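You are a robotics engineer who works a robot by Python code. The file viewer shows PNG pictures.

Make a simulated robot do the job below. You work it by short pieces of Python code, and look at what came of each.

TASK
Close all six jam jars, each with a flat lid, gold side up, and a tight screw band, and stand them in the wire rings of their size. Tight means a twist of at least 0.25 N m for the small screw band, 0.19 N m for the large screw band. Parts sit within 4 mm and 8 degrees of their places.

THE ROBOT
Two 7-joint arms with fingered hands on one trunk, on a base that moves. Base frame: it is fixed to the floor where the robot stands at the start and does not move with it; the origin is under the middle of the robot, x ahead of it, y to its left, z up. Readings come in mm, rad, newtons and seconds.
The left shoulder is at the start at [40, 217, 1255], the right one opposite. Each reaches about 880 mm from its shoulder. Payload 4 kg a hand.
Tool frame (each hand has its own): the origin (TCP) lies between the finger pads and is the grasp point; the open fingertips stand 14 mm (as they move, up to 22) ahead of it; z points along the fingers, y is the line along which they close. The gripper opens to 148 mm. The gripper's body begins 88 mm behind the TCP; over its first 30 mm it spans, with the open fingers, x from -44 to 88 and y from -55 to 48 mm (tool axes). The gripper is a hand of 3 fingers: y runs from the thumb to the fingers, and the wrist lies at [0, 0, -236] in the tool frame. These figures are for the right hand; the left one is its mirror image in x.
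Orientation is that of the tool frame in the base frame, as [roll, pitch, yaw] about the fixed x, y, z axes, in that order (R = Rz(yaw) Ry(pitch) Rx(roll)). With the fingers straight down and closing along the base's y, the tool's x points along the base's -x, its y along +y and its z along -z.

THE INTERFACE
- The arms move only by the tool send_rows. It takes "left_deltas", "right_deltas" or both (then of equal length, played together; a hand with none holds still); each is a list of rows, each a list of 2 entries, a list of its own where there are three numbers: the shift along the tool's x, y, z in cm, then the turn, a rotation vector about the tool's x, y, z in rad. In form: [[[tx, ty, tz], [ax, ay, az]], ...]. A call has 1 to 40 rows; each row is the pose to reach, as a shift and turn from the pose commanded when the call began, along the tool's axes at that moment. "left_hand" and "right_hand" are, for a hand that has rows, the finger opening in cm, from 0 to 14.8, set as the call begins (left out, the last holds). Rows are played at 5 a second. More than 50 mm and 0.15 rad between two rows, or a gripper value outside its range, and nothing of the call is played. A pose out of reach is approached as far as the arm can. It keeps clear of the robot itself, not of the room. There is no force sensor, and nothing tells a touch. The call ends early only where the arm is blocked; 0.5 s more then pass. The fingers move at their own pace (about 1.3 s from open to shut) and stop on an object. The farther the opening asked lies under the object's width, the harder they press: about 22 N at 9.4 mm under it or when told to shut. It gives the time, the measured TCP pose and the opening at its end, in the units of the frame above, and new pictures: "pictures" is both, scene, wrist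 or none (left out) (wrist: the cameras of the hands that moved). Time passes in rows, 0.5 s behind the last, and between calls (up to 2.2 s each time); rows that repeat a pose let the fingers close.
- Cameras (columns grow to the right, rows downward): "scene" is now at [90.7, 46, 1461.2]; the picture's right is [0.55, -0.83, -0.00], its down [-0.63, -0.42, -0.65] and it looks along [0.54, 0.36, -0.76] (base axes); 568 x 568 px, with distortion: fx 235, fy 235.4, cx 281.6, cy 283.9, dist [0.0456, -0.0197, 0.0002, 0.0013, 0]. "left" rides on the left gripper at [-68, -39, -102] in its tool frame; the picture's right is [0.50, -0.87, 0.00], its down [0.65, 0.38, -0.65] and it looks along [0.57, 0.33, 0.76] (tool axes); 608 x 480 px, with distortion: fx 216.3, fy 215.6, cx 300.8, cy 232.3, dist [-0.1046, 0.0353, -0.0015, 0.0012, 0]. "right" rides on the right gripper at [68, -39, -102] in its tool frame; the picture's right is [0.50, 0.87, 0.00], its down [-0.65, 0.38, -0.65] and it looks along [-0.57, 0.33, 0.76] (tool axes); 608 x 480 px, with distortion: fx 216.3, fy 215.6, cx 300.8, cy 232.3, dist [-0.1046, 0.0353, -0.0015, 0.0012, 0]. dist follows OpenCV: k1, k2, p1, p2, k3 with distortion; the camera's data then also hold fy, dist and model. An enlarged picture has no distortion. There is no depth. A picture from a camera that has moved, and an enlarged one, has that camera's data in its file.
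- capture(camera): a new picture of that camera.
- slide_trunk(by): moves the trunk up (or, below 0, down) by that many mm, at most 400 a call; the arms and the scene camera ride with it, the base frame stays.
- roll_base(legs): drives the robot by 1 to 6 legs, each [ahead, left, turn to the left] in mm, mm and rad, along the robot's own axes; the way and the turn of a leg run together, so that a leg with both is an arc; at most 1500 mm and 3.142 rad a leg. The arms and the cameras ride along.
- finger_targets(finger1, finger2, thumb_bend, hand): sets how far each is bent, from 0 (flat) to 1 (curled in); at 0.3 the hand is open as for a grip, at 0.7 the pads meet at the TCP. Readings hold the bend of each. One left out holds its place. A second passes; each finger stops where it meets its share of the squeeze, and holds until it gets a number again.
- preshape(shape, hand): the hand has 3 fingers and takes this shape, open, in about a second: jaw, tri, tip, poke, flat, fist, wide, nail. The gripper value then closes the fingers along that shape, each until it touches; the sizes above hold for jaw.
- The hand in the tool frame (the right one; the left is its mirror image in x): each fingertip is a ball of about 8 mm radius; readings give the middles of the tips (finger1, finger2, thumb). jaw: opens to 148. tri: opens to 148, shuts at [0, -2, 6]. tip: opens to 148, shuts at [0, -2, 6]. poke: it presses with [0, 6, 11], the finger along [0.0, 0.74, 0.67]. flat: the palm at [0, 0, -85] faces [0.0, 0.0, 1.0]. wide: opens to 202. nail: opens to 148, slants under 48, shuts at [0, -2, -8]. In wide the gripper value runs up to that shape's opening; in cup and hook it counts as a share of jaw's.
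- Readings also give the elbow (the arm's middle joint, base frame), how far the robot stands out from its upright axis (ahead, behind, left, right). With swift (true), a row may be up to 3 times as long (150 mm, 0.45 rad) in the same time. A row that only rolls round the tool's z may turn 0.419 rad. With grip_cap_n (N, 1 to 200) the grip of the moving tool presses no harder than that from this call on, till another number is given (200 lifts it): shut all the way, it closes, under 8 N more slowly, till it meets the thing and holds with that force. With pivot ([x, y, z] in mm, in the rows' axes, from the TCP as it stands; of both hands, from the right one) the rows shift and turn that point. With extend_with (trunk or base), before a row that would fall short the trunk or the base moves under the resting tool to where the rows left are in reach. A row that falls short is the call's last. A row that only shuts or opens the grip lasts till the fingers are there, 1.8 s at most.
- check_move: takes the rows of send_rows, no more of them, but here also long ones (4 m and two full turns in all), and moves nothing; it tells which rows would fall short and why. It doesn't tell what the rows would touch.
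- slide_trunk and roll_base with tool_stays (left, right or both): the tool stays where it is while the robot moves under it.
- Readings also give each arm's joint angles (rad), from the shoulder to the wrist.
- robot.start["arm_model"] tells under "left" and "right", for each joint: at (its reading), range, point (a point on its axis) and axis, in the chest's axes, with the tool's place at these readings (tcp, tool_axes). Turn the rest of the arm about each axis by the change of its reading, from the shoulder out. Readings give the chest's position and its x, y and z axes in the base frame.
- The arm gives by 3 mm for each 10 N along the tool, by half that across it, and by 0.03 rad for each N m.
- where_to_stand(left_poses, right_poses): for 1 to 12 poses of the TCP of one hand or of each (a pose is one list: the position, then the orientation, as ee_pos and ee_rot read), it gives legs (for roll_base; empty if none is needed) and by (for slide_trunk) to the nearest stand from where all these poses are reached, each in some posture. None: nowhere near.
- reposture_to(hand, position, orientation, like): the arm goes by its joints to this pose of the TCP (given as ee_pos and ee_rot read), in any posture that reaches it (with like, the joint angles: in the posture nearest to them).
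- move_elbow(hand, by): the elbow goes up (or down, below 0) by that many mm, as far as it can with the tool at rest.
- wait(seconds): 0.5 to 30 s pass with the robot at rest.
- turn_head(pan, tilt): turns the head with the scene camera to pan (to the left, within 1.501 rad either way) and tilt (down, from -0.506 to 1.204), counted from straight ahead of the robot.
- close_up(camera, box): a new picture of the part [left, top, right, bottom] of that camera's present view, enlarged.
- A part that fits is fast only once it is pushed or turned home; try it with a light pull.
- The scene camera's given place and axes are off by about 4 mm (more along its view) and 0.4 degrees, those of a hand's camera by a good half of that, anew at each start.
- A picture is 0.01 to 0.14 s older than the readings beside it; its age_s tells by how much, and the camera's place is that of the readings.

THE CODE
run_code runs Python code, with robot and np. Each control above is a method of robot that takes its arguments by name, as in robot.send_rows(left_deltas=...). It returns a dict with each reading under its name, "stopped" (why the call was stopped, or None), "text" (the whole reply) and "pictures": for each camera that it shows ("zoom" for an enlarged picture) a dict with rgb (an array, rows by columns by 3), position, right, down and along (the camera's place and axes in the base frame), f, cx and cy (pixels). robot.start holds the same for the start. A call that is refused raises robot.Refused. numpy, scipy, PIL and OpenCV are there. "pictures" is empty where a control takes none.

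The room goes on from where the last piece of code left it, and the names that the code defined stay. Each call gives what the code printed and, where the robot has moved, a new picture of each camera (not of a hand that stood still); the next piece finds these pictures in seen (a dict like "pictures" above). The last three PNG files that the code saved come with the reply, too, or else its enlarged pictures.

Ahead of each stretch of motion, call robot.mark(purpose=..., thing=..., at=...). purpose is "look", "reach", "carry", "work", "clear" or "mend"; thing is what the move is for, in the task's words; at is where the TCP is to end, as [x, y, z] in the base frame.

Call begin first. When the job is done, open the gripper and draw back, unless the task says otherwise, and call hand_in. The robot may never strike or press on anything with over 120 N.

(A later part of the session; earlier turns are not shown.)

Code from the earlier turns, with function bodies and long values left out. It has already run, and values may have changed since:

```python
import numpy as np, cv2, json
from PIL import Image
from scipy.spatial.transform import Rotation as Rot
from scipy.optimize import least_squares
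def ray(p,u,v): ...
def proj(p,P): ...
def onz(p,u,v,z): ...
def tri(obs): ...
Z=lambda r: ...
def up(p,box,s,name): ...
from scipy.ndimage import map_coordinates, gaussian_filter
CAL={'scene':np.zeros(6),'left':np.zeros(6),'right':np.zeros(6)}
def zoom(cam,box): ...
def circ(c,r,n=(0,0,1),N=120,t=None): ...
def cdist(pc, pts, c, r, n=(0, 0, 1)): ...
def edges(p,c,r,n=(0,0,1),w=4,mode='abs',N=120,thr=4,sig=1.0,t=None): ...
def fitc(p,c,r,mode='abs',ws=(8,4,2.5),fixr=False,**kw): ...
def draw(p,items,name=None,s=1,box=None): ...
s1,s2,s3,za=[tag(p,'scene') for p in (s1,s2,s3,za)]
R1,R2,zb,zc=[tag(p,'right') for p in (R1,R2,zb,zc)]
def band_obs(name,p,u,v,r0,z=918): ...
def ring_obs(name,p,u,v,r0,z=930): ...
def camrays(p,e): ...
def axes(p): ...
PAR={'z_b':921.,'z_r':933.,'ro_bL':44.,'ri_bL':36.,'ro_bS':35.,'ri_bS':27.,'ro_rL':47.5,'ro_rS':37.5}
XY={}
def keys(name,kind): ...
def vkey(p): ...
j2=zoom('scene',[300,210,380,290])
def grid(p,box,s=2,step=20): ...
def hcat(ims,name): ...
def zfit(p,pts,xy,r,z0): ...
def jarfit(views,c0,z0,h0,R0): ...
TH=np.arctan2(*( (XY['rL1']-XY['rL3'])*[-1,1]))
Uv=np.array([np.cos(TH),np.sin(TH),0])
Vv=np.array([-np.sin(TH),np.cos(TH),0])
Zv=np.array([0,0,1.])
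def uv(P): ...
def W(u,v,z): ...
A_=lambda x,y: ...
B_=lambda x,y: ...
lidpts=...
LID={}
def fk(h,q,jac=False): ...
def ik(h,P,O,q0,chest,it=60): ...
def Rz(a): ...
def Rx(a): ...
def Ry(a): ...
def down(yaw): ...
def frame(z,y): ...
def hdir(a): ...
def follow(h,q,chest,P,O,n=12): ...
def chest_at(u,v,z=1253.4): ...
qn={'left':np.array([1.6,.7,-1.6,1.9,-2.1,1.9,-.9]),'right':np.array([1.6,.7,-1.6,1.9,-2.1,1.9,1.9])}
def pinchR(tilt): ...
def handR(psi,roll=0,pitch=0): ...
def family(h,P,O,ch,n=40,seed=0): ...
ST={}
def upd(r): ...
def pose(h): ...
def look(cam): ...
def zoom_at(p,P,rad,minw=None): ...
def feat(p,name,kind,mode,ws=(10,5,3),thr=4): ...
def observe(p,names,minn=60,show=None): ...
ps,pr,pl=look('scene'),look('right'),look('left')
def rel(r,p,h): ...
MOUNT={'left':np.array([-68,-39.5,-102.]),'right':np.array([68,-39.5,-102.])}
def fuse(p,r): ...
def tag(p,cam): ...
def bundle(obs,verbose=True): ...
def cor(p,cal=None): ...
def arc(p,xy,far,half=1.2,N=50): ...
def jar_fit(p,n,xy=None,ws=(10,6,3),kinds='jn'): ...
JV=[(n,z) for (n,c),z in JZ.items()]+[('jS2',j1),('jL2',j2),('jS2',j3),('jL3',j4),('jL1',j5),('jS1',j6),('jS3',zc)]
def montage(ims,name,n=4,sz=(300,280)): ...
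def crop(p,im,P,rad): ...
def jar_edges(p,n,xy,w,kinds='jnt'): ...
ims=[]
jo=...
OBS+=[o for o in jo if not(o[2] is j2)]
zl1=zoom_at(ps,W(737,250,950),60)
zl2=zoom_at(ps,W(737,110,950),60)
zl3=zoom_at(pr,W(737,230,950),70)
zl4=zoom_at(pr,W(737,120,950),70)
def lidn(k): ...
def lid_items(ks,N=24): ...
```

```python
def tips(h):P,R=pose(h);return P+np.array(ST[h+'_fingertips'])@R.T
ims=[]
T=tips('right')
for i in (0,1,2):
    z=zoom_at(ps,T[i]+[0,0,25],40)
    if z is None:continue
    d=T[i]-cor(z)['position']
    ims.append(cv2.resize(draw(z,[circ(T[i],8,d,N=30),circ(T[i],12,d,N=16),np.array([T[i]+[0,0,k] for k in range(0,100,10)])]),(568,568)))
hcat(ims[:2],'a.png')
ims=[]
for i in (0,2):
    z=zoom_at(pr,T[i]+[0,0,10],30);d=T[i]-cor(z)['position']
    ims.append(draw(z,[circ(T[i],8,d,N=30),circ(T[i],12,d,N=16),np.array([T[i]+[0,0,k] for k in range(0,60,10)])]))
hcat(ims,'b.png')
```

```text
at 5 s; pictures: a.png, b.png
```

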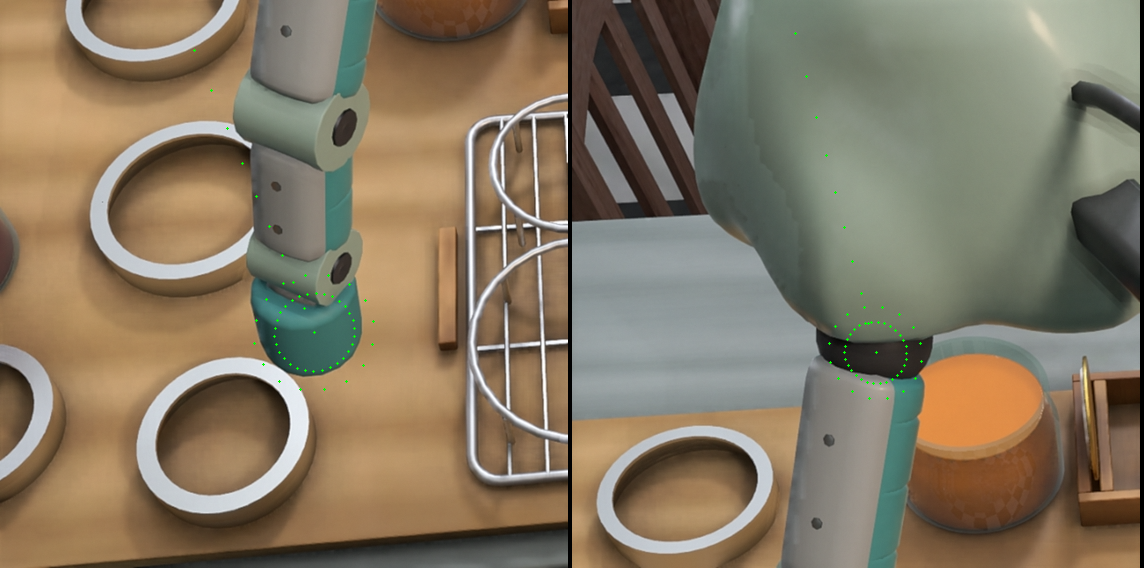

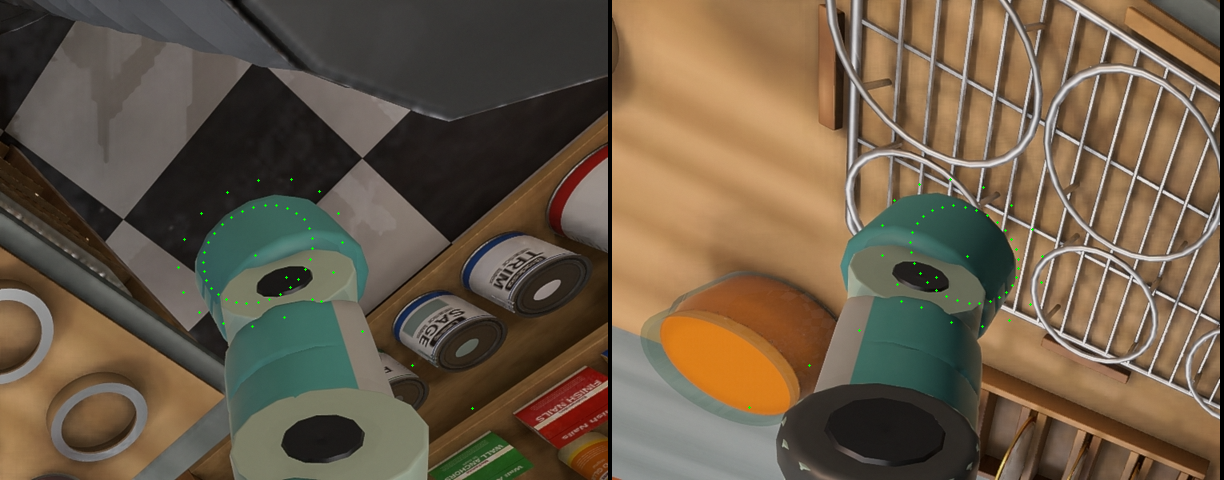

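```python
ZB=910.3
def rv(R):return Rot.from_matrix(R).as_rotvec()
def ex(v):return Rot.from_rotvec(v).as_matrix()
CMD={h:pose(h) for h in ('left','right')}
CMD['right']=(np.array([328.2,407.7,1205.7]),CMD['right'][1])
def dense(start,wps,blend=60):
    # wps: list of (P,R[,speed mm/row]); corners rounded
    Ps=[np.array(start[0],float)]+[np.array(w[0],float) for w in wps];Rs=[start[1]]+[w[1] for w in wps];sp=[w[2] if len(w)>2 else 42. for w in wps]
    n=len(wps);M=60;L=[np.linalg.norm(Ps[i+1]-Ps[i]) for i in range(n)]
    P=[Ps[0]];R=[Rs[0]];V=[]
    for i in range(n):
        d=rv(Rs[i+1]@Rs[i].T)
        for s in np.linspace(0,1,M+1)[1:]:
            P.append(Ps[i]+(Ps[i+1]-Ps[i])*s);R.append(ex(d*s)@Rs[i]);V.append(sp[i])
    P=np.array(P)
    for i in range(1,n):
        b=min(blend,.45*L[i-1],.45*L[i])
        if b<.5:continue
        ka=max(1,int(M*b/L[i-1]));kb=max(1,int(M*b/L[i]));a=P[i*M-ka].copy();c=P[i*M+kb].copy()
        t=np.r_[np.linspace(0,.5,ka+1),np.linspace(.5,1,kb+1)[1:]][:,None]
        P[i*M-ka:i*M+kb+1]=(1-t)**2*a+2*t*(1-t)*Ps[i]+t**2*c
    return P,R,np.array(V)
def timing(P,R,V,wmax=.14,acc=14.,wacc=.06):
    dp=np.linalg.norm(np.diff(P,axis=0),axis=1);da=np.array([np.linalg.norm(rv(R[i+1]@R[i].T)) for i in range(len(dp))])
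    ds=np.maximum(np.maximum(dp,da*acc/wacc),1e-6);vm=ds/np.maximum(np.maximum(dp/V,da/wmax),1e-9)
    v=np.r_[0,np.minimum(vm[:-1],vm[1:]),0]
    for i in range(len(ds)):v[i+1]=min(v[i+1],np.sqrt(v[i]**2+2*acc*ds[i]))
    for i in range(len(ds)-1,-1,-1):v[i]=min(v[i],np.sqrt(v[i+1]**2+2*acc*ds[i]))
    return np.r_[0,np.cumsum(2*ds/np.maximum(v[:-1]+v[1:],1e-6))]
def sample(P,R,T,N):
    out=[]
    for t in np.linspace(0,T[-1],N+1)[1:]:
        k=np.interp(t,T,np.arange(len(T)));i=min(int(k),len(T)-2);f=k-i
        out.append((P[i]*(1-f)+P[i+1]*f,ex(rv(R[i+1]@R[i].T)*f)@R[i]))
    return out
def plan(minrows=1,blend=60,**W_):
    D={h:dense(CMD[h],w,blend) for h,w in W_.items() if w};T={h:timing(*d) for h,d in D.items()}
    N=max(minrows,int(np.ceil(max(t[-1] for t in T.values()))))
    return {h:sample(D[h][0],D[h][1],T[h],N) for h in D}
def rows(h,poses):
    P0,R0=CMD[h];return [[(R0.T@(P-P0)/10).round(4).tolist(),rv(R0.T@R).round(5).tolist()] for P,R in poses]
def check(pl):
    r=robot.check_move(**{h+'_deltas':rows(h,p[::int(np.ceil(len(p)/39))]+[p[-1]] if len(p)>40 else p) for h,p in pl.items()});print('rows',len(next(iter(pl.values()))),r['text']);return r
def err(h):
    P,R=pose(h);return P-CMD[h][0],rv(R@CMD[h][1].T)
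def report(hs=('left','right')):
    for h in hs:
        P,R=pose(h);e,a=err(h)
        print(h,'t',ST['time'],'uvz',np.r_[uv(P),P[2]].round(1),'err',np.r_[uv(e),e[2]].round(1),np.r_[uv(a),a[2]].round(3),'open',ST[h+'_opening'],'q',np.round(ST[h+'_joint angles'],2),'elb',np.r_[uv(ST[h+'_elbow']),ST[h+'_elbow'][2]].round(0))
def run(pl,lo=None,ro=None,quiet=False,**kw):
    N=len(next(iter(pl.values())));k=int(np.ceil(N/40));cuts=np.linspace(0,N,k+1).round().astype(int)
    for a,b in zip(cuts[:-1],cuts[1:]):
        args={h+'_deltas':rows(h,p[a:b]) for h,p in pl.items()}
        if lo is not None:args['left_hand']=lo/10
        if ro is not None:args['right_hand']=ro/10
        r=upd(robot.send_rows(**args,**kw))
        for h,p in pl.items():CMD[h]=p[b-1]
        if r.get('stopped'):print(r['text']);report(pl.keys());raise RuntimeError('stopped')
    if not quiet:report(pl.keys())
    return r
def mark(p,thing,at):robot.mark(purpose=p,thing=thing,at=[round(float(x),1) for x in at])
LR={'L':39.6,'S':30.4}
def lid_centre(k):return W(738.3,77.9+40*(6-k),913+LR['L' if k>3 else 'S'])
def pinch_pose(k,tilt,depth=11.5,ztip=7.):
    R=pinchR(tilt);r=LR['L' if k>3 else 'S']
    return lid_centre(k)-R[:,2]*(r-depth+ztip)+Vv*3.3,R
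Pp,Rp=pinch_pose(6,.6);pre=Pp-Rp[:,2]*55+Vv*2
pl=plan(left=[(W(560,400,1150),pinchR(.3)),(pre,Rp)],right=[(W(540,-130,1170),down(.9))])
check(pl)
print(family('left',pre,Rp,chest_at(123,266),20).round(2))
```

```text
rows 19 left hand would fall short: row 10, 11, 12, 13, 14, 15, 16, 17, 18, 19 (row 10: joint 1, 2 at its end (1 is at the shoulder); short by 37.0 mm and 0.035 rad; another posture of the arm reaches the last pose; with extend_with the robot looks for a place from which the rows are in reach)
left fingertips at the last pose, as now bent (base frame): [[673.0, 346.0, 1062.0], [562.0, 311.0, 981.0], [655.0, 211.0, 1021.0]]
right fingertips at the last pose, as now bent (base frame): [[489.0, -11.0, 1164.0], [539.0, 122.0, 1164.0], [629.0, 13.0, 1164.0]]
[[   1.45   -0.27   -1.52    1.23    1.45   -1.9    -2.61  504.64  358.07 1215.39]
 [   1.05   -0.4    -0.95    1.23    2.48    2.28   -1.36  455.84  319.29 1108.95]
 [   1.47   -0.27   -1.56    1.24   -2.86    1.86   -0.65  505.51  358.4  1222.61]
 [   1.65   -0.29   -1.8     1.24   -2.51    1.62   -0.42  504.34  352.9  1275.21]
 [   1.83   -0.35   -2.06    1.24   -2.15    1.34   -0.24  489.22  333.88 1326.59]]
at 5 s; pictures: scene
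```

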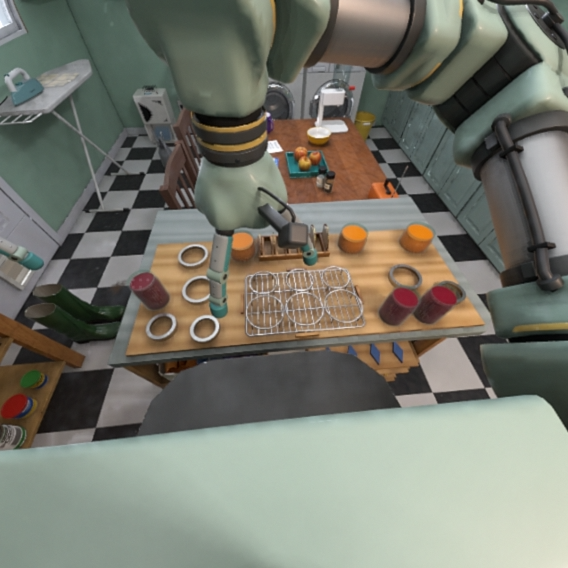

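```python
def Bframe(RA,gam):
    z=RA[:,1];g=-RA[:,2];x=np.cos(gam)*g-np.sin(gam)*np.cross(z,g);return np.stack([x,np.cross(z,x),z],1)
RA=handR(-1.25,0,.6);HC=W(610,170,1085);RB=Bframe(RA,np.radians(210))
print(RB.round(2),family('right',HC,RB,chest_at(123,266),12).round(2))
wait_R=(W(540,-110,1170),ex(rv(RB@down(1.6).T)*.5)@down(1.6))
pl=plan(right=[wait_R]);check(pl)
mark('reach','flat lid hand-over',wait_R[0])
run(pl,ro=105)
print(ST['right_fingertips'],ST['right_bend'])
P1,R1_=W(630,270,1150),pinchR(.45)
ql,e,el=follow('left',qn['left'],chest_at(123,266),P1,R1_);print(ql.round(2),e,el)
mark('reach','large flat lid',P1)
r=upd(robot.reposture_to(hand='left',position=P1.round(1).tolist(),orientation=Rot.from_matrix(R1_).as_euler('xyz').tolist(),like=ql.round(3).tolist()))
CMD['left']=(P1,R1_);report()
```

```text
[[ 0.83 -0.45 -0.33]
 [-0.28 -0.85  0.45]
 [-0.49 -0.28 -0.83]] [[   1.12    0.5    -0.7     1.63    2.52   -2.31   -2.09  469.47 -107.4  1131.22]
 [   1.39    0.66   -1.2     1.63    2.48   -1.79   -2.47  464.71 -151.72 1209.76]
 [   1.24    0.6    -0.95    1.63   -2.01    2.02   -0.51  467.04 -134.75 1169.48]
 [   1.58    0.7    -1.51    1.63   -1.52    1.56   -0.42  461.99 -160.34 1258.84]
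 [   1.82    0.67   -1.89    1.63   -1.2     1.31   -0.48  458.88 -154.37 1320.05]
 [   2.17    0.44   -2.55    1.63   -0.45    1.02   -0.9   454.4   -90.32 1424.9 ]]
rows 17 every row is in reach
right fingertips at the last pose, as now bent (base frame): [[561.0, -14.0, 1140.0], [468.0, 84.0, 1181.0], [606.0, 116.0, 1172.0]]
right t 9.2 uvz [ 538.9 -111.  1169. ] err [-1.1 -1.  -1. ] [0.001 0.004 0.001] open 103.5 q [ 1.95  1.26 -1.6   1.74 -1.87  2.17 -0.61] elb [ 295. -286. 1311.]
[[51.8, 30.5, 5.5], [-51.9, 29.5, 6.1], [0.1, -60.3, 5.8]] [0.42, 0.42, 0.43]
[ 1.84  0.26 -1.56  1.87 -2.37  1.94 -0.59] 0.00039539927667424656 [ 315.40561257  679.39259159 1353.40172907]
left t 15.1 uvz [ 629.6  270.8 1149.4] err [-0.4  0.8 -0.6] [-0.001  0.006 -0.001] open 147.9 q [ 1.87  0.26 -1.58  1.88 -2.33  1.91 -0.56] elb [ 507.  550. 1360.]
right t 15.1 uvz [ 538.5 -112.2 1170.8] err [-1.5 -2.2  0.8] [0.002 0.003 0.001] open 103.5 q [ 1.97  1.26 -1.62  1.74 -1.86  2.17 -0.6 ] elb [ 296. -279. 1310.]
at 15 s; pictures: scene, right, left
```

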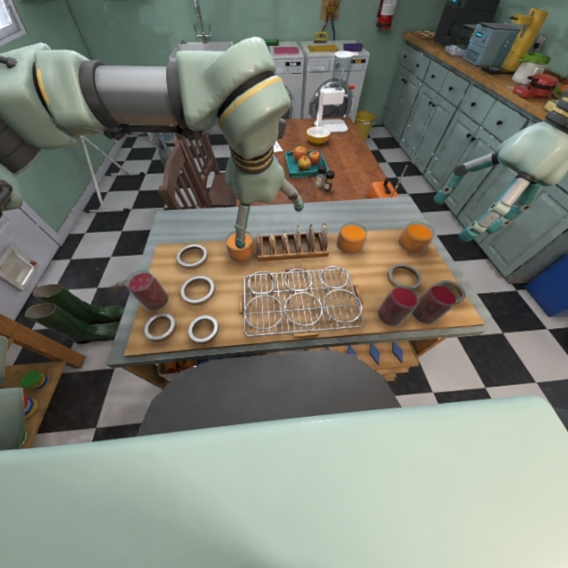

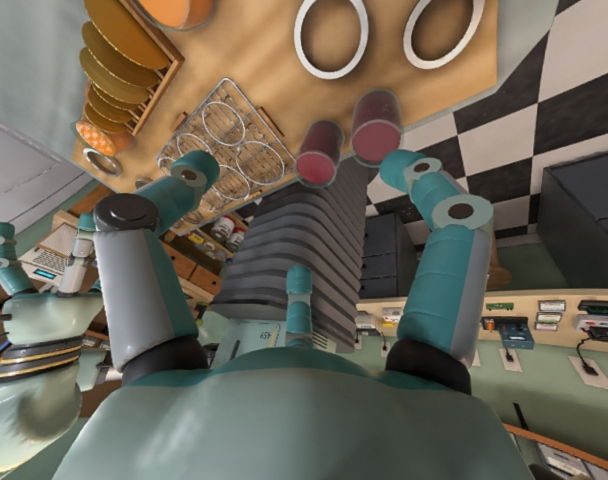

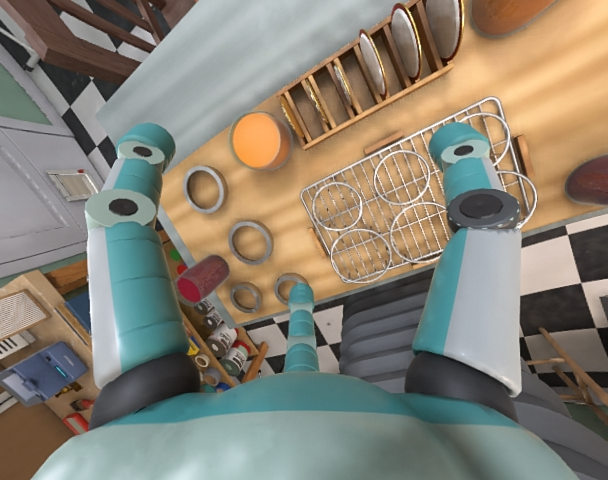

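```python
ps,pr,pl_=look('scene'),look('right'),look('left')
def toolcam(p):
    h=p['cam'];P,R=pose(h);pc=cor(p);q=dict(pc)
    c=CAL[h];A0=ex(np.array([-0.6455,0.3735 if h=='left' else -0.3725,-1.0015 if h=='left' else 1.0015]))
    q['position']=MOUNT[h]+A0@c[:3];q['right'],q['down'],q['along']=(A0@ex(c[3:])).T;return q
tc=toolcam(pr);er=np.array([np.cos(np.pi/6),np.sin(np.pi/6),0]);en=np.array([.5,-.866,0])
for nm,(u,v) in dict(k1_148=(457,211),k2_148=(446,157),k1_103=(461,211),k2_103=(421,167)).items():
    o,d=ray(tc,u,v);t=(11-o@en)/(d@en);X=o+d*t;print(nm,round(X@er,1),X[2].round(1))
def obs_all(p,names,show=None):
    out=observe(p,[n for n in names if n[0]!='j'],minn=75,show=show)
    for n in names:
        if n[0]=='j':
            z=zoom_at(p,np.r_[XY[n],PAR['zn_'+n[:2]]],50)
            if z is None:continue
            xy,E=jar_fit(z,n,ws=(14,8,4,3));print(p['cam'],n,(xy-XY[n]).round(1),{k:len(e) for k,e in E.items()})
            if min([len(e) for e in E.values()]+[50*(len(E)==2)])>30 and np.linalg.norm(xy-XY[n])<5:out+=[(n,k,z,e) for k,e in E.items()]
    return out
n1=obs_all(pr,['bL3','bS3','rS3','jS2','jS3'],'a.png');n2=obs_all(pl_,['bL1','bL2','bS2','rL1','rS1','rS2','jL1','jS1'],'b.png')
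```

```text
k1_148 64.3 -49.6
k2_148 76.2 -18.7
k1_103 65.2 -50.2
k2_103 66.0 -17.8
right bL3 o 89 0.18 dxy [0.5 1.5] dr 0.11 
right bL3 i 99 0.15 dxy [0.5 1.4] dr 0.15 
right bS3 o 84 0.18 dxy [0.5 1.2] dr 0.07 
right bS3 i 92 0.15 dxy [0.5 1.2] dr 0.16 
right rS3 o 63 0.46 dxy [-0.1  1.9] dr 0.03 REJ
right jS2 [-0.6  1.4] {'j': 50, 'n': 50}
right jS3 [-0.3  1.3] {'j': 37, 'n': 49}
left bL1 o 120 0.24 dxy [-1.2  0.4] dr 0.01 
left bL1 i 116 0.23 dxy [-1.2  0.4] dr 0.14 
left bL2 o 99 0.42 dxy [-1.4  0.3] dr 0.04 
left bL2 i 106 0.52 dxy [-1.1 -0.3] dr -0.33 
left bS2 o 66 0.45 dxy [-1.9  0.4] dr 0.1 REJ
left bS2 i 103 0.53 dxy [-1.4 -0.1] dr -0.46 
left rL1 o 70 0.62 dxy [-1.6 -0.4] dr 0.12 REJ
left rS1 o 70 0.45 dxy [-1.   0.1] dr 0.06 REJ
left rS2 o 37 0.36 dxy [-1.3 -0.3] dr 0.07 REJ
left jL1 [-1.   0.4] {'j': 50, 'n': 50}
left jS1 [-1.9  1.1] {'j': 49, 'n': 50}
at 15 s; pictures: a.png, b.png
```

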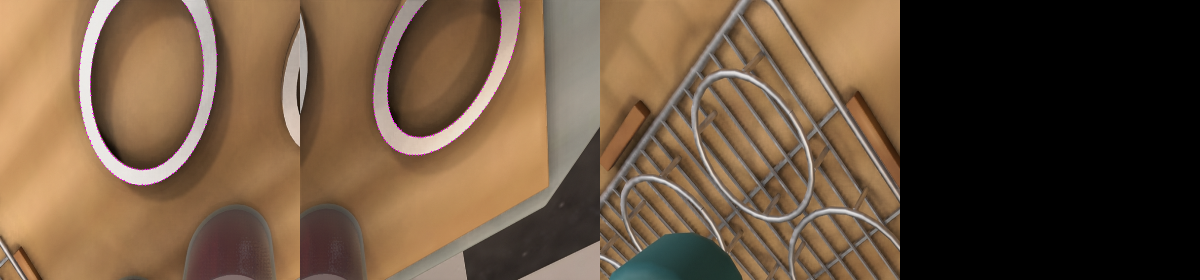

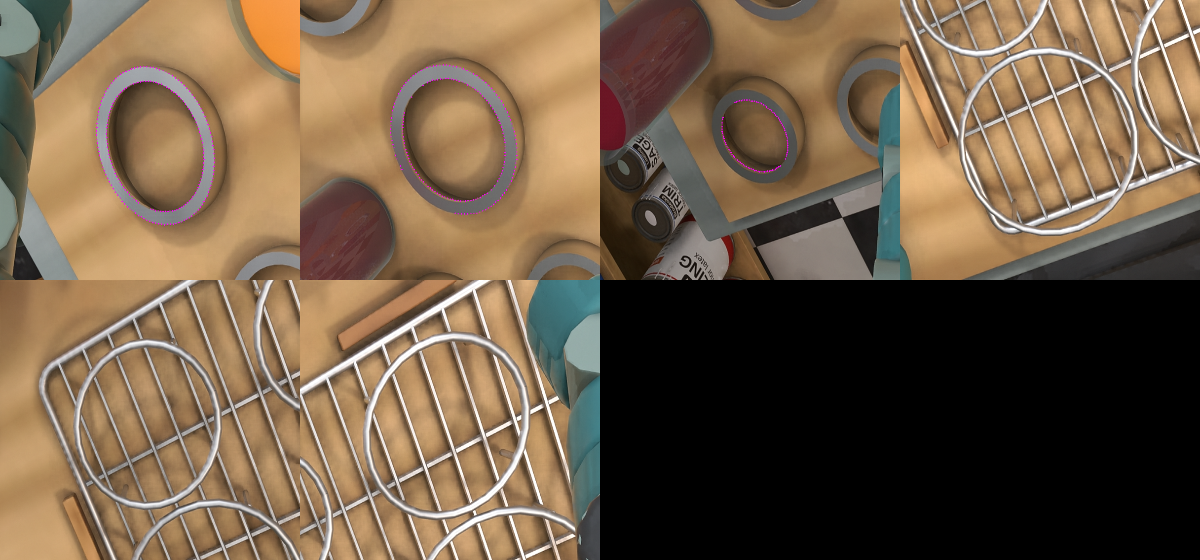

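```python
def observe(p,names,minn=60,show=None):
    out=[];ims=[]
    for n in names:
        zk,rk=keys(n,'o');z=zoom_at(p,np.r_[XY[n],PAR[zk]],PAR[rk],minw=6 if n[0]=='b' else 2.5)
        if z is None:continue
        es=[]
        for kind,mode in ((('o',(.55,0,-.83)),('i',(-.4,0,.9))) if n[0]=='b' else (('o','ridge'),)):
            f=feat(z,n,kind,mode,thr=2)
            if f is None:continue
            ok=len(f[2])>=minn and f[3]<.45 and abs(f[5])<1.2 and np.linalg.norm(f[4])<7
            print(p['cam'],n,kind,len(f[2]),round(f[3],2),'duv',uv(f[4]).round(1),'dr',round(f[5],2),'' if ok else 'REJ')
            if ok:out.append((n,kind,z,f[2]));es.append(f[2])
        ims.append(draw(z,es))
    if show and ims:montage(ims,show)
    return out
n2=obs_all(pl_,['bL1','bL2','bS2','rL1','rS1','rS2','jL1','jS1'])
OBS+=n1+n2;bundle(OBS)
Pp,Rp=pinch_pose(6,.45);pre=Pp-Rp[:,2]*40+Vv*1.7
pl=plan(left=[(pre-Rp[:,2]*50,Rp),(pre,Rp,25)]);r=check(pl)
if 'every row' in r['text']:
    mark('reach','large flat lid',pre);run(pl,lo=26);print(ST['left_fingertips'],ST['left_bend'])
```

```text
left bL1 o 120 0.23 duv [-1.   0.7] dr 0.01 
left bL1 i 120 0.19 duv [-1.   0.7] dr 0.14 
left bL2 o 120 0.18 duv [-1.2  0.8] dr 0.06 
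left bL2 i 114 0.31 duv [-1.2  0.8] dr 0.22 
left bS2 o 120 0.15 duv [-1.8  1.3] dr 0.1 
left bS2 i 120 0.33 duv [-1.8  1.3] dr 0.3 
left rL1 o 117 0.35 duv [-1.4  0.3] dr 0.12 
left rS1 o 120 0.21 duv [-1.   0.3] dr 0.07 
left rS2 o 120 0.19 duv [-0.9  0.3] dr 0.05 
left jL1 [-1.   0.4] {'j': 50, 'n': 50}
left jS1 [-1.9  1.1] {'j': 49, 'n': 50}
scene [-0.4  2.  -5.8 -1.6  2.2 -2.7] +- [0.9 1.2 1.3 0.8 1.  1.1]
left [-0.2 -0.3  4.2  0.1 -3.2  0.7] +- [0.8 0.8 1.4 1.  1.  1.2]
right [ 0.8  0.5 -2.1  1.9 -0.6 -3.2] +- [0.6 1.  1.1 0.7 1.  1.1]
{'rb_jL': (42.7, 0.3), 'rb_jS': (30.6, 0.3), 'ri_bL': (35.8, 0.1), 'ri_bS': (26.8, 0.1), 'rj_jL': (36.9, 0.1), 'rj_jS': (28.0, 0.1), 'rn_jL': (36.8, 0.1), 'rn_jS': (27.9, 0.1), 'ro_bL': (43.3, 0.1), 'ro_bS': (34.3, 0.1), 'ro_rL': (46.7, 0.1), 'ro_rS': (36.7, 0.1), 'rt_jL': (39.9, 0.2), 'z_b': (925.5, 1.5), 'z_r': (938.3, 1.5), 'zb_jL': (911.0, 1.5), 'zb_jS': (909.0, 1.6), 'zj_jL': (960.3, 1.5), 'zj_jS': (996.2, 1.4), 'zn_jL': (969.2, 1.5), 'zn_jS': (1005.6, 1.4), 'zt_jL': (969.1, 1.5)}
{'bL1': [724.8, 484.5], 'bL2': [598.5, 453.9], 'bL3': [590.5, -123.6], 'bS1': [479.8, 427.1], 'bS2': [495.8, 532.2], 'bS3': [530.5, -223.8], 'jL1': [734.7, 337.1], 'jL2': [736.7, -7.0], 'jL3': [721.8, -203.9], 'jS1': [579.4, 562.9], 'jS2': [480.1, -45.0], 'jS3': [477.5, -132.8], 'rL1': [505.2, 278.0], 'rL2': [505.4, 178.4], 'rL3': [505.4, 78.6], 'rS1': [595.0, 278.1], 'rS2': [595.1, 178.4], 'rS3': [595.3, 78.7]} sd xy 0.7
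rms 0.39 view max [0.3 0.4 0.4 0.9 0.3 0.7]
rows 10 every row is in reach
left fingertips at the last pose, as now bent (base frame): [[696.0, 356.0, 1046.0], [575.0, 317.0, 984.0], [673.0, 220.0, 1015.0]]
left t 17.7 uvz [ 706.4   81.9 1020.5] err [ 0.8 -1.   0.3] [ 0.001 -0.001 -0.002] open 27.1 q [ 1.59 -0.31 -1.69  1.02 -2.43  1.65 -0.67] elb [ 501.  347. 1260.]
[[-10.3, 5.8, 1.7], [9.8, 5.7, 1.5], [0.1, -18.2, 3.3]] [0.7, 0.7, 0.63]
at 18 s; pictures: scene, left, 095_zoom.png, 096_zoom.png, 097_zoom.png
```

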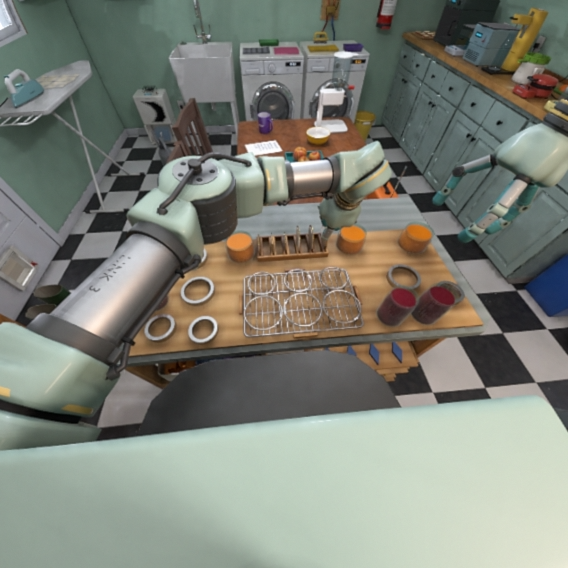

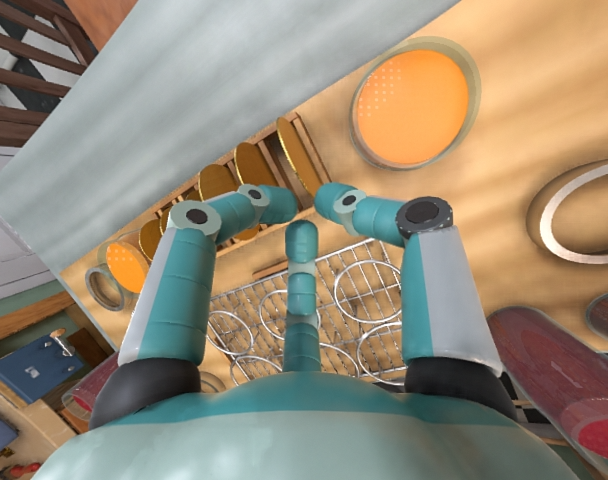

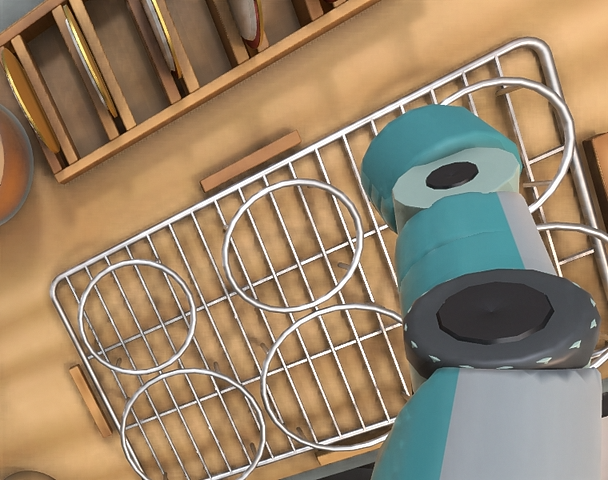

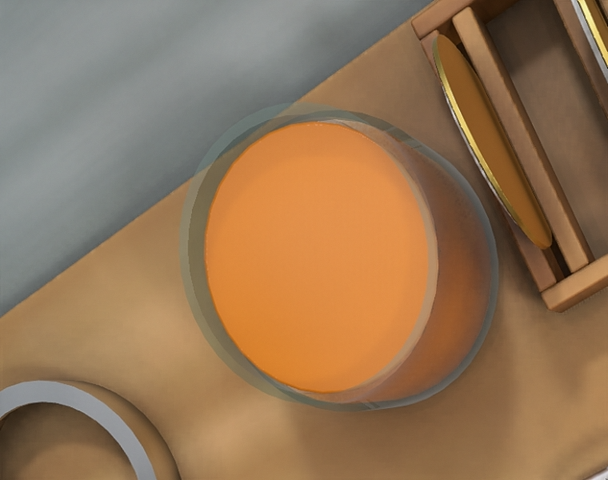

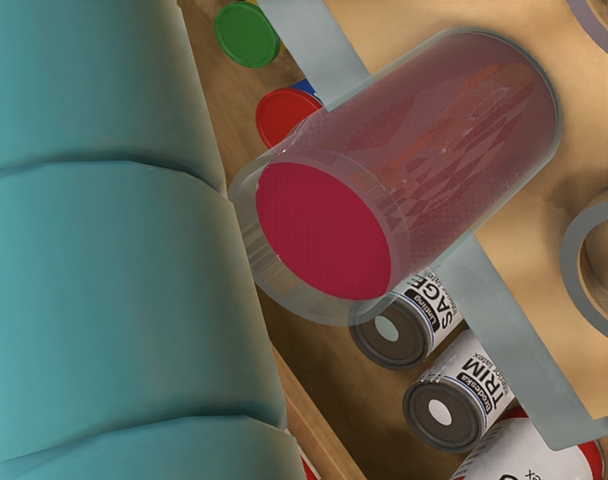

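```python
pl_=look('left');T=tips('left')
z=zoom('left',[220,100,400,260])
def lid_model(c,n,sz,N=40):
    return [circ(c-2*np.array(n),LR[sz],n,N=N),circ(c,LR[sz],n,N=N)]
draw(z,[circ(t,8,t-cor(z)['position'],N=30) for t in T]+lid_model(lid_centre(6),Vv,'L')+lid_model(lid_centre(5),Vv,'L'),'a.png',s=2)
n2=obs_all(pl_,['jL2','rS3','rL3','rS2'])
tc=toolcam(pl_);er=np.array([0,-1.,0]);en=np.array([-1.,0,0])
for nm,(u,v) in dict(k1=(422,212),k2=(349,201)).items():
    o,d=ray(tc,u,v);t=(11-o@en)/(d@en);X=o+d*t;print('thumb',nm,round(X@er,1),X[2].round(1))
er=np.array([-.866,.5,0]);en=np.array([-.5,-.866,0])
for nm,(u,v) in dict(k1=(196,216),k2=(254,195)).items():
    o,d=ray(tc,u,v);t=(11-o@en)/(d@en);X=o+d*t;print('f1',nm,round(X@er,1),X[2].round(1))
```

```text
left rS3 o 94 0.42 duv [ 0.4 -0.5] dr -0.07 
left rL3 o 62 0.34 duv [ 0.1 -1.2] dr 0.47 REJ
left rS2 o 69 0.26 duv [ 0.2 -0.4] dr 0.2 REJ
left jL2 [0.6 0. ] {'j': 50, 'n': 48}
thumb k1 52.4 -41.8
thumb k2 30.5 -18.3
f1 k1 47.7 -40.8
f1 k2 31.2 -13.7
at 18 s; pictures: a.png
```

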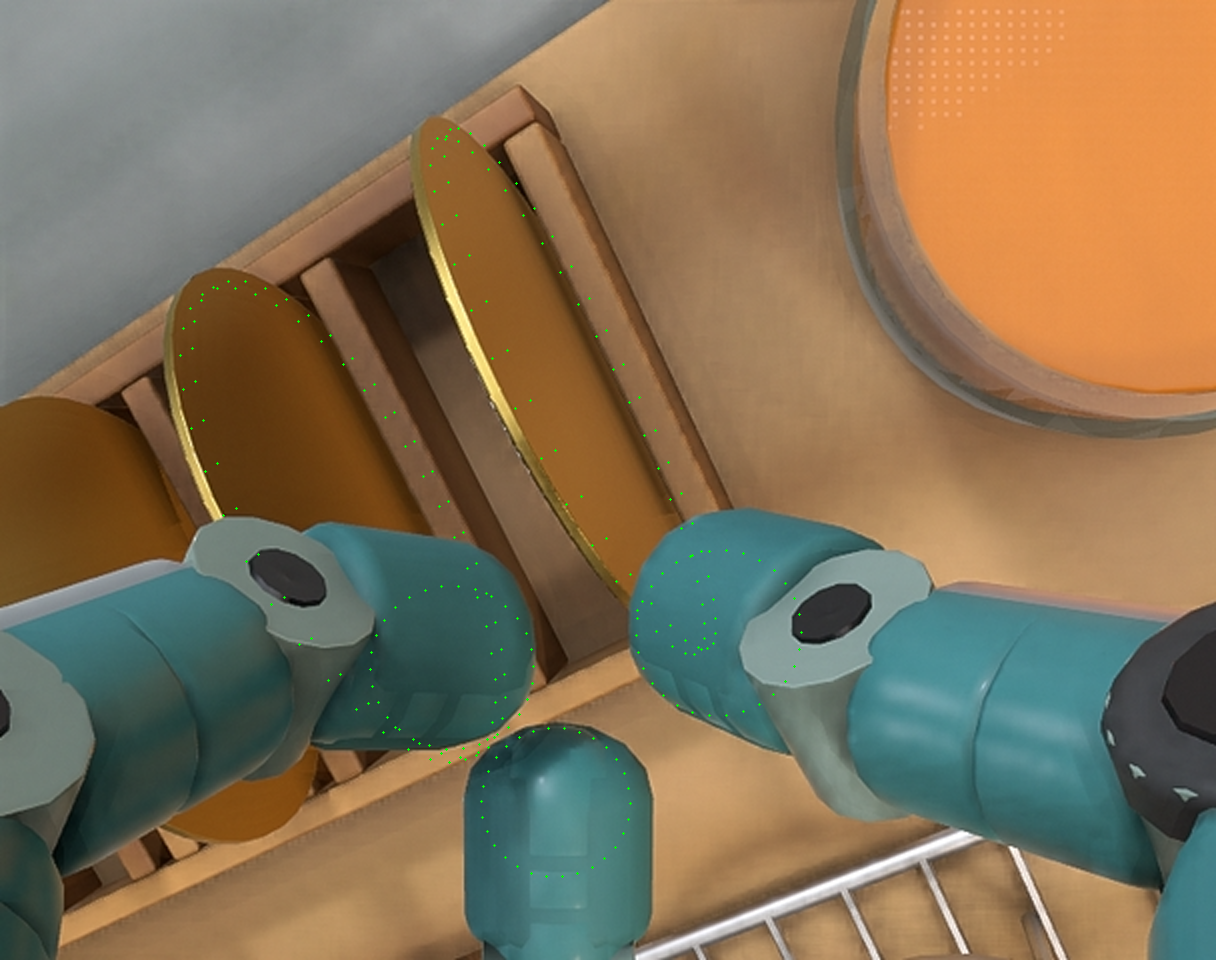

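```python
r=upd(robot.wait(seconds=0.5));print(ST['left_fingertips'],ST['left_bend'],ST['left_opening'])
def ncirc(c,r,n,t):
    n=np.array(n,float);n/=np.linalg.norm(n);a=np.cross(Uv,n);a/=np.linalg.norm(a);b=np.cross(n,a)
    return np.array(c,float)+r*(np.outer(np.cos(t),a)+np.outer(np.sin(t),b))
def sil(pc,c,n,R,th,t):
    # silhouette points and outward normals of a thin disc (centre c, axis n)
    n=np.array(n,float)/np.linalg.norm(n);P=ncirc(c,R,n,t);view=P-pc['position']
    s=np.sign((view*(P-c)).sum(1))*-np.sign(view@n)
    P=P+np.outer(s*th/2,n);q=proj(pc,P);tg=proj(pc,P+ncirc(c,R,n,t+.01)-ncirc(c,R,n,t))-q;tg/=np.linalg.norm(tg,axis=1)[:,None]
    nr=np.stack([tg[:,1],-tg[:,0]],1);nr*=np.sign((nr*(q-proj(pc,c))).sum(1))[:,None]
    return q,nr
def scan(p,q,nr,w,score,thr=2.5,sig=1.):
    im=gaussian_filter(p['rgb'].astype(float),(sig,sig,0));H,Wd=im.shape[:2];s=np.arange(-w,w+.01,.25);idx=[];out=[]
    for k in range(len(q)):
        xy=q[k]+s[:,None]*nr[k]
        if xy.min()<2 or xy[:,0].max()>Wd-3 or xy[:,1].max()>H-3:continue
        pr=np.stack([map_coordinates(im[...,j],[xy[:,1],xy[:,0]],order=1) for j in range(3)],1)
        sc=score(gaussian_filter(pr,(2,0),mode='nearest'));i=np.argmax(sc)
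        if sc[i]>thr and 1<i<len(s)-2:idx.append(k);out.append(xy[i])
    return np.array(idx,int),np.array(out).reshape(-1,2)
def goldscore(pr):
    g=(.5*pr[:,0]+.5*pr[:,1]-pr[:,2])/(pr.max(1)+15)*200   # goldness falls outward
    return -np.gradient(g,.25)
def lid_fit(ps_,c,n,R,ws=(14,8,4,3),pri=(5,5,5,.06,.06),pc_=None,score=goldscore,th=2.):
    ps_=ps_ if isinstance(ps_,list) else [ps_];pcs=pc_ or [cor(p) for p in ps_]
    t=np.arange(120)*2*np.pi/120;n0=np.array(n,float);a=np.cross(Uv,n0);a/=np.linalg.norm(a);b=np.cross(n0,a);c0=np.array(c,float);x=np.zeros(6)
    M=lambda x:(c0+x[:3],n0+a*x[3]+b*x[4],R+x[5])
    for w in ws:
        E=[scan(p,*sil(pc,*M(x),th,t),w,score) for p,pc in zip(ps_,pcs)]
        def f(x):
            out=[]
            for pc,(i,e) in zip(pcs,E):
                if len(i):q,nr=sil(pc,*M(x),th,t[i]);out.append(((e-q)*nr).sum(1))
            return np.r_[np.concatenate(out),x/np.r_[pri,.15]*.7]
        s=least_squares(f,x,loss='cauchy',f_scale=max(w/5,.6),x_scale=[1,1,1,.02,.02,1]);x=s.x
    res=s.fun[:-6];c,n,R=M(x);ee=np.vstack([e for i,e in E])
    return c,n/np.linalg.norm(n),R,ee[abs(res)<1],float(np.std(res[abs(res)<1]))
for k in (6,):
    c,n,R,e,sd=lid_fit(z,lid_centre(k)+Uv*1,-Vv+Zv*.03,39.8)
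    print(k,uv(c).round(1),c[2].round(1),np.r_[uv(n),n[2]].round(3),R,len(e),sd)
    draw(z,[e,ncirc(c+n,R,n,np.arange(60)/60*6.283)],'a.png',s=2)
```

```text
[[-18.1, 10.5, 5.4], [17.4, 11.1, 5.7], [-0.4, -21.3, 6.5]] [0.63, 0.63, 0.63] 25.9
6 [743.   80.4] 944.8 [-0.012 -1.     0.016] 39.78712926043052 56 0.440114591314045
at 18 s; pictures: scene, a.png
```

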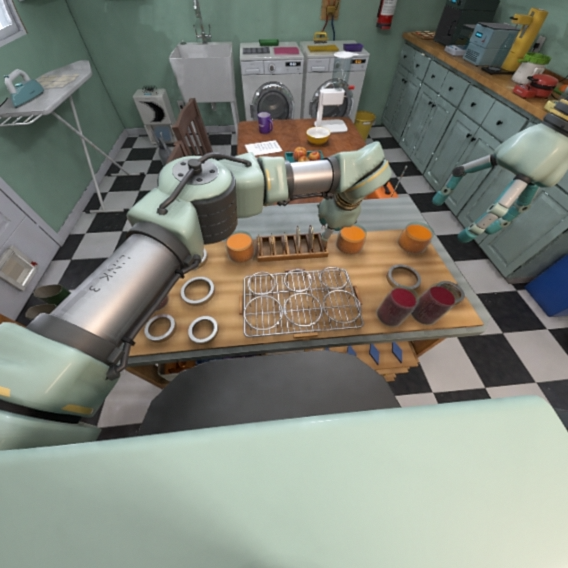

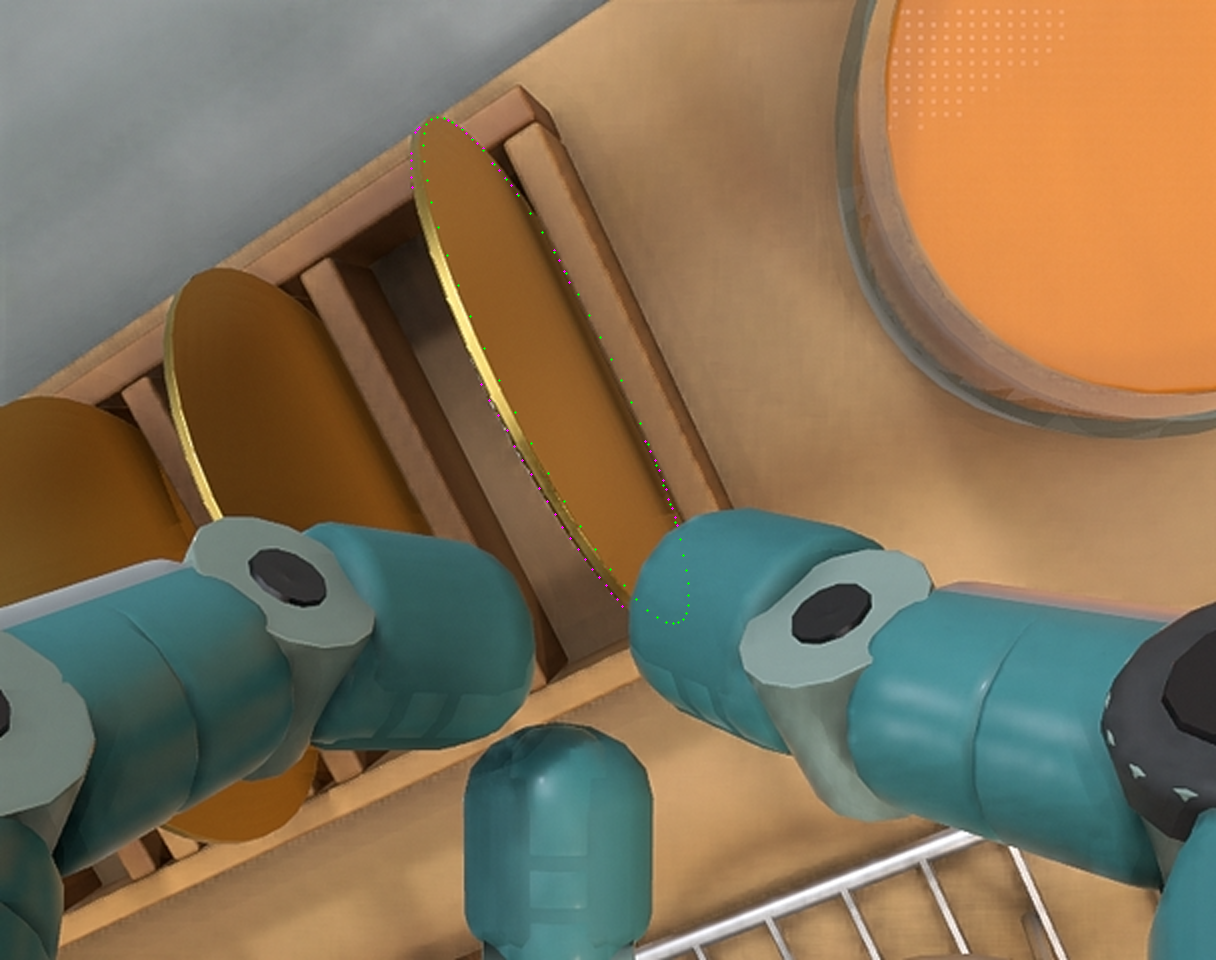

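```python
OBS+=n2
for u,v in ((505,147),(590,325),(680,518)):print(uv(onz(cor(z),u/2,v/2,929.3)).round(1))
LR={'L':39.8,'S':30.6}
def lid_centre(k):return W(738.8,78.6+40*(6-k),913+LR['L' if k>3 else 'S'])
def grip(h,o,cap=None,n=1):
    kw={} if cap is None else dict(grip_cap_n=cap)
    r=run({h:[CMD[h]]*n},**{h[0]+'o':o},quiet=True,**kw);print(h,'t',ST['time'],'open',ST[h+'_opening'],ST[h+'_fingertips'],ST[h+'_bend']);return r
Pp,Rp=pinch_pose(6,.45,ztip=6)
mark('reach','large flat lid',Pp)
run(plan(left=[(Pp+Vv*.5,Rp,16)]))
grip('left',0,12);report(['left'])
z=zoom('left',[220,100,400,260]);Image.fromarray(z['rgb']).save('a.png')
```

```text
[780.2  75.9]
[750.6  75.8]
[716.8  75.9]
left t 19.5 uvz [723.4  81.4 983.6] err [-0.5 -1.  -0.1] [ 0.004 -0.001  0.003] open 26.0 q [ 1.51 -0.35 -1.71  0.88 -2.44  1.56 -0.71] elb [ 496.  336. 1235.]
left t 20.9 open 6.0 [[-6.1, 5.6, 4.2], [5.7, 5.6, 3.6], [0.1, -8.9, 5.3]] [0.71, 0.71, 0.68]
left t 20.9 uvz [723.5  81.1 983.5] err [-0.4 -1.3 -0.2] [ 0.002 -0.001  0.002] open 6.0 q [ 1.51 -0.35 -1.71  0.88 -2.44  1.56 -0.71] elb [ 496.  336. 1235.]
at 21 s; pictures: scene, left, a.png
```

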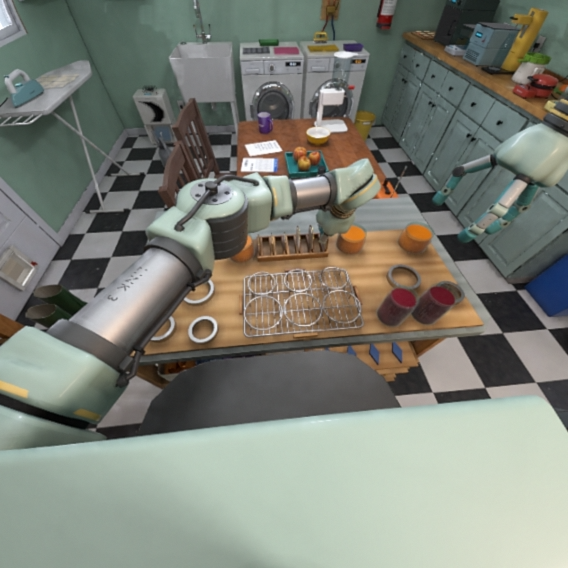

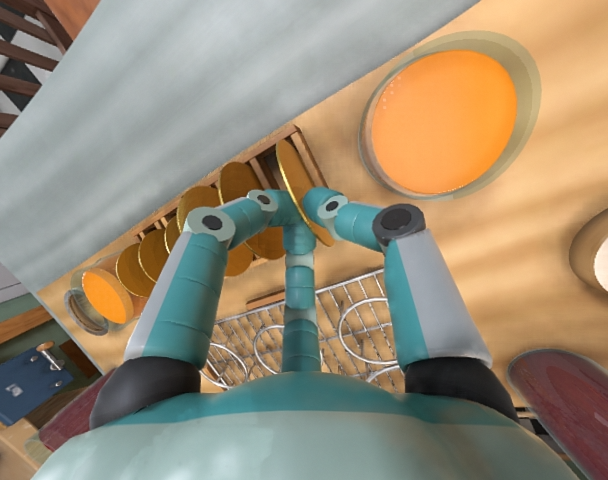

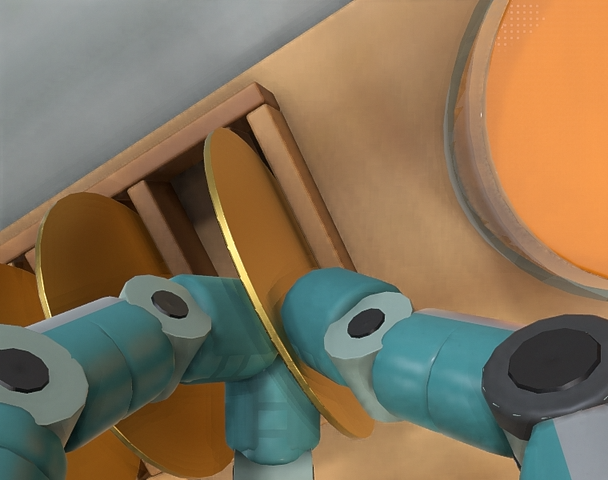

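```python
def hand_spheres(h,P,R,r):
    sg=1 if h=='right' else -1;rs=[r]*3 if np.isscalar(r) else r;S=[]
    for az,ri in zip((30,150,270),rs):
        e=np.array([sg*np.cos(np.radians(az)),np.sin(np.radians(az)),0]);I=lambda a:np.interp(ri,[8,21,45,60,82],a)
        pts=[e*38+[0,0,-90],e*I([48,55,63,65,64])+[0,0,I([-41,-44,-49,-50,-50])],e*I([25,37,57,66,76])+[0,0,I([-13,-14,-17,-18,-19])],e*ri+[0,0,6]]
        for a,b,ra,rb in zip(pts[:-1],pts[1:],(13,12,10),(12,10,8.5)):
            for s in np.linspace(0,1,5):S.append(np.r_[a+(b-a)*s,ra+(rb-ra)*s])
    S+=[[0,0,-125,50],[0,0,-165,46],[0,0,-205,48],[0,0,-245,55],[sg*76,-44,-113,24],[sg*55,-32,-130,16]]
    S=np.array(S,float);S[:,:3]=P+S[:,:3]@R.T;return S
def gap(S1,S2):return (np.linalg.norm(S1[:,None,:3]-S2[None,:,:3],axis=2)-S1[:,None,3]-S2[None,:,3]).min()
def lid_spheres(c,n,R):
    p=np.vstack([ncirc(c,R-2,n,np.arange(24)/24*6.283),ncirc(c,R/2,n,np.arange(12)/12*6.283)]);return np.c_[p,np.full(len(p),2.)]
WORLD={}   # name: (xy, radius, z0, z1)
for n in XY:
    if n[0]=='j':WORLD[n]=(XY[n],42 if n[1]=='L' else 32,ZB,969.2 if n[1]=='L' else 1005.6)
    if n[0]=='b':WORLD[n]=(XY[n],43.3 if n[1]=='L' else 34.3,ZB,925.5)
INRACK=[1,2,3,4,5]
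def world_gap(S,skip=()):
    best=((S[:,2]-S[:,3]).min()-ZB,'board')
    for n,(xy,r,z0,z1) in WORLD.items():
        if n in skip:continue
        dr=np.linalg.norm(S[:,:2]-xy,axis=1)-r;dz=S[:,2]-z1
        d=np.where((dr>0)&(dz>0),np.hypot(dr,dz),np.maximum(dr,dz))-S[:,3];best=min(best,(d.min(),n))
    for k in INRACK:
        if k not in skip:best=min(best,(gap(S,lid_spheres(lid_centre(k),Vv,LR['L' if k>3 else 'S'])),'lid%d'%k))
    if 'rack' not in skip:
        u=S[:,:3]@Uv;v=S[:,:3]@Vv
        for nm,(u0,u1,v0,v1,z1) in dict(rack=(455,640,22,334,940),lidrack=(690,787,68,288,930)).items():
            d=np.linalg.norm(np.stack([np.maximum(0,np.maximum(u0-u,u-u1)),np.maximum(0,np.maximum(v0-v,v-v1)),np.maximum(0,S[:,2]-z1)],1),axis=1)-S[:,3];best=min(best,(d.min(),nm))
    return round(float(best[0]),1),best[1]
def rcur(h):return list(np.linalg.norm(np.array(ST[h+'_fingertips'])[:,:2],axis=1))
def clear(pl,r=None,skip=(),held=None):
    r=r or {};N=len(next(iter(pl.values())));hh=[];ww={h:[] for h in pl}
    for i in range(N):
        S={}
        for h in ('left','right'):
            P,R=pl[h][i] if h in pl else CMD[h];S[h]=hand_spheres(h,P,R,r.get(h,rcur(h)))
            if held and h in held:S[h]=np.vstack([S[h],np.c_[P+held[h][:,:3]@R.T,held[h][:,3]]])
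            if h in pl:ww[h].append(world_gap(S[h],skip)+(i,))
        hh.append((round(gap(S['left'],S['right']),1),i))
    print('hands gap',min(hh),'world',{h:min(w) for h,w in ww.items()})
lidA=np.array([0,-2.7,33.3]);PA=HC-RA@lidA
PBpre=HC-RB[:,2]*56
P0,R0=CMD['left']
pl=plan(left=[(P0+Zv*30,R0,14),(P0+Zv*85-Uv*15,R0),(PA,RA)],right=[(PBpre-RB[:,2]*70,RB),(PBpre,RB,25)],blend=30)
held={'left':lid_spheres(lidA,[0,1,0],39.8)}
clear(pl,skip=('rack',),held=held);r=check(pl)
print('final gap',gap(hand_spheres('left',PA,RA,9),hand_spheres('right',HC-RB[:,2]*6,RB,47)))
```

```text
hands gap (8.5, 6) world {'left': (9.9, 'board', 0), 'right': (128.0, 'lid5', 13)}
rows 14 every row is in reach
left fingertips at the last pose, as now bent (base frame): [[516.0, 377.0, 1095.0], [506.0, 369.0, 1095.0], [516.0, 366.0, 1106.0]]
right fingertips at the last pose, as now bent (base frame): [[572.0, 286.0, 1093.0], [486.0, 315.0, 1144.0], [570.0, 376.0, 1144.0]]
final gap 13.281718836772438
at 21 s; pictures: scene
```

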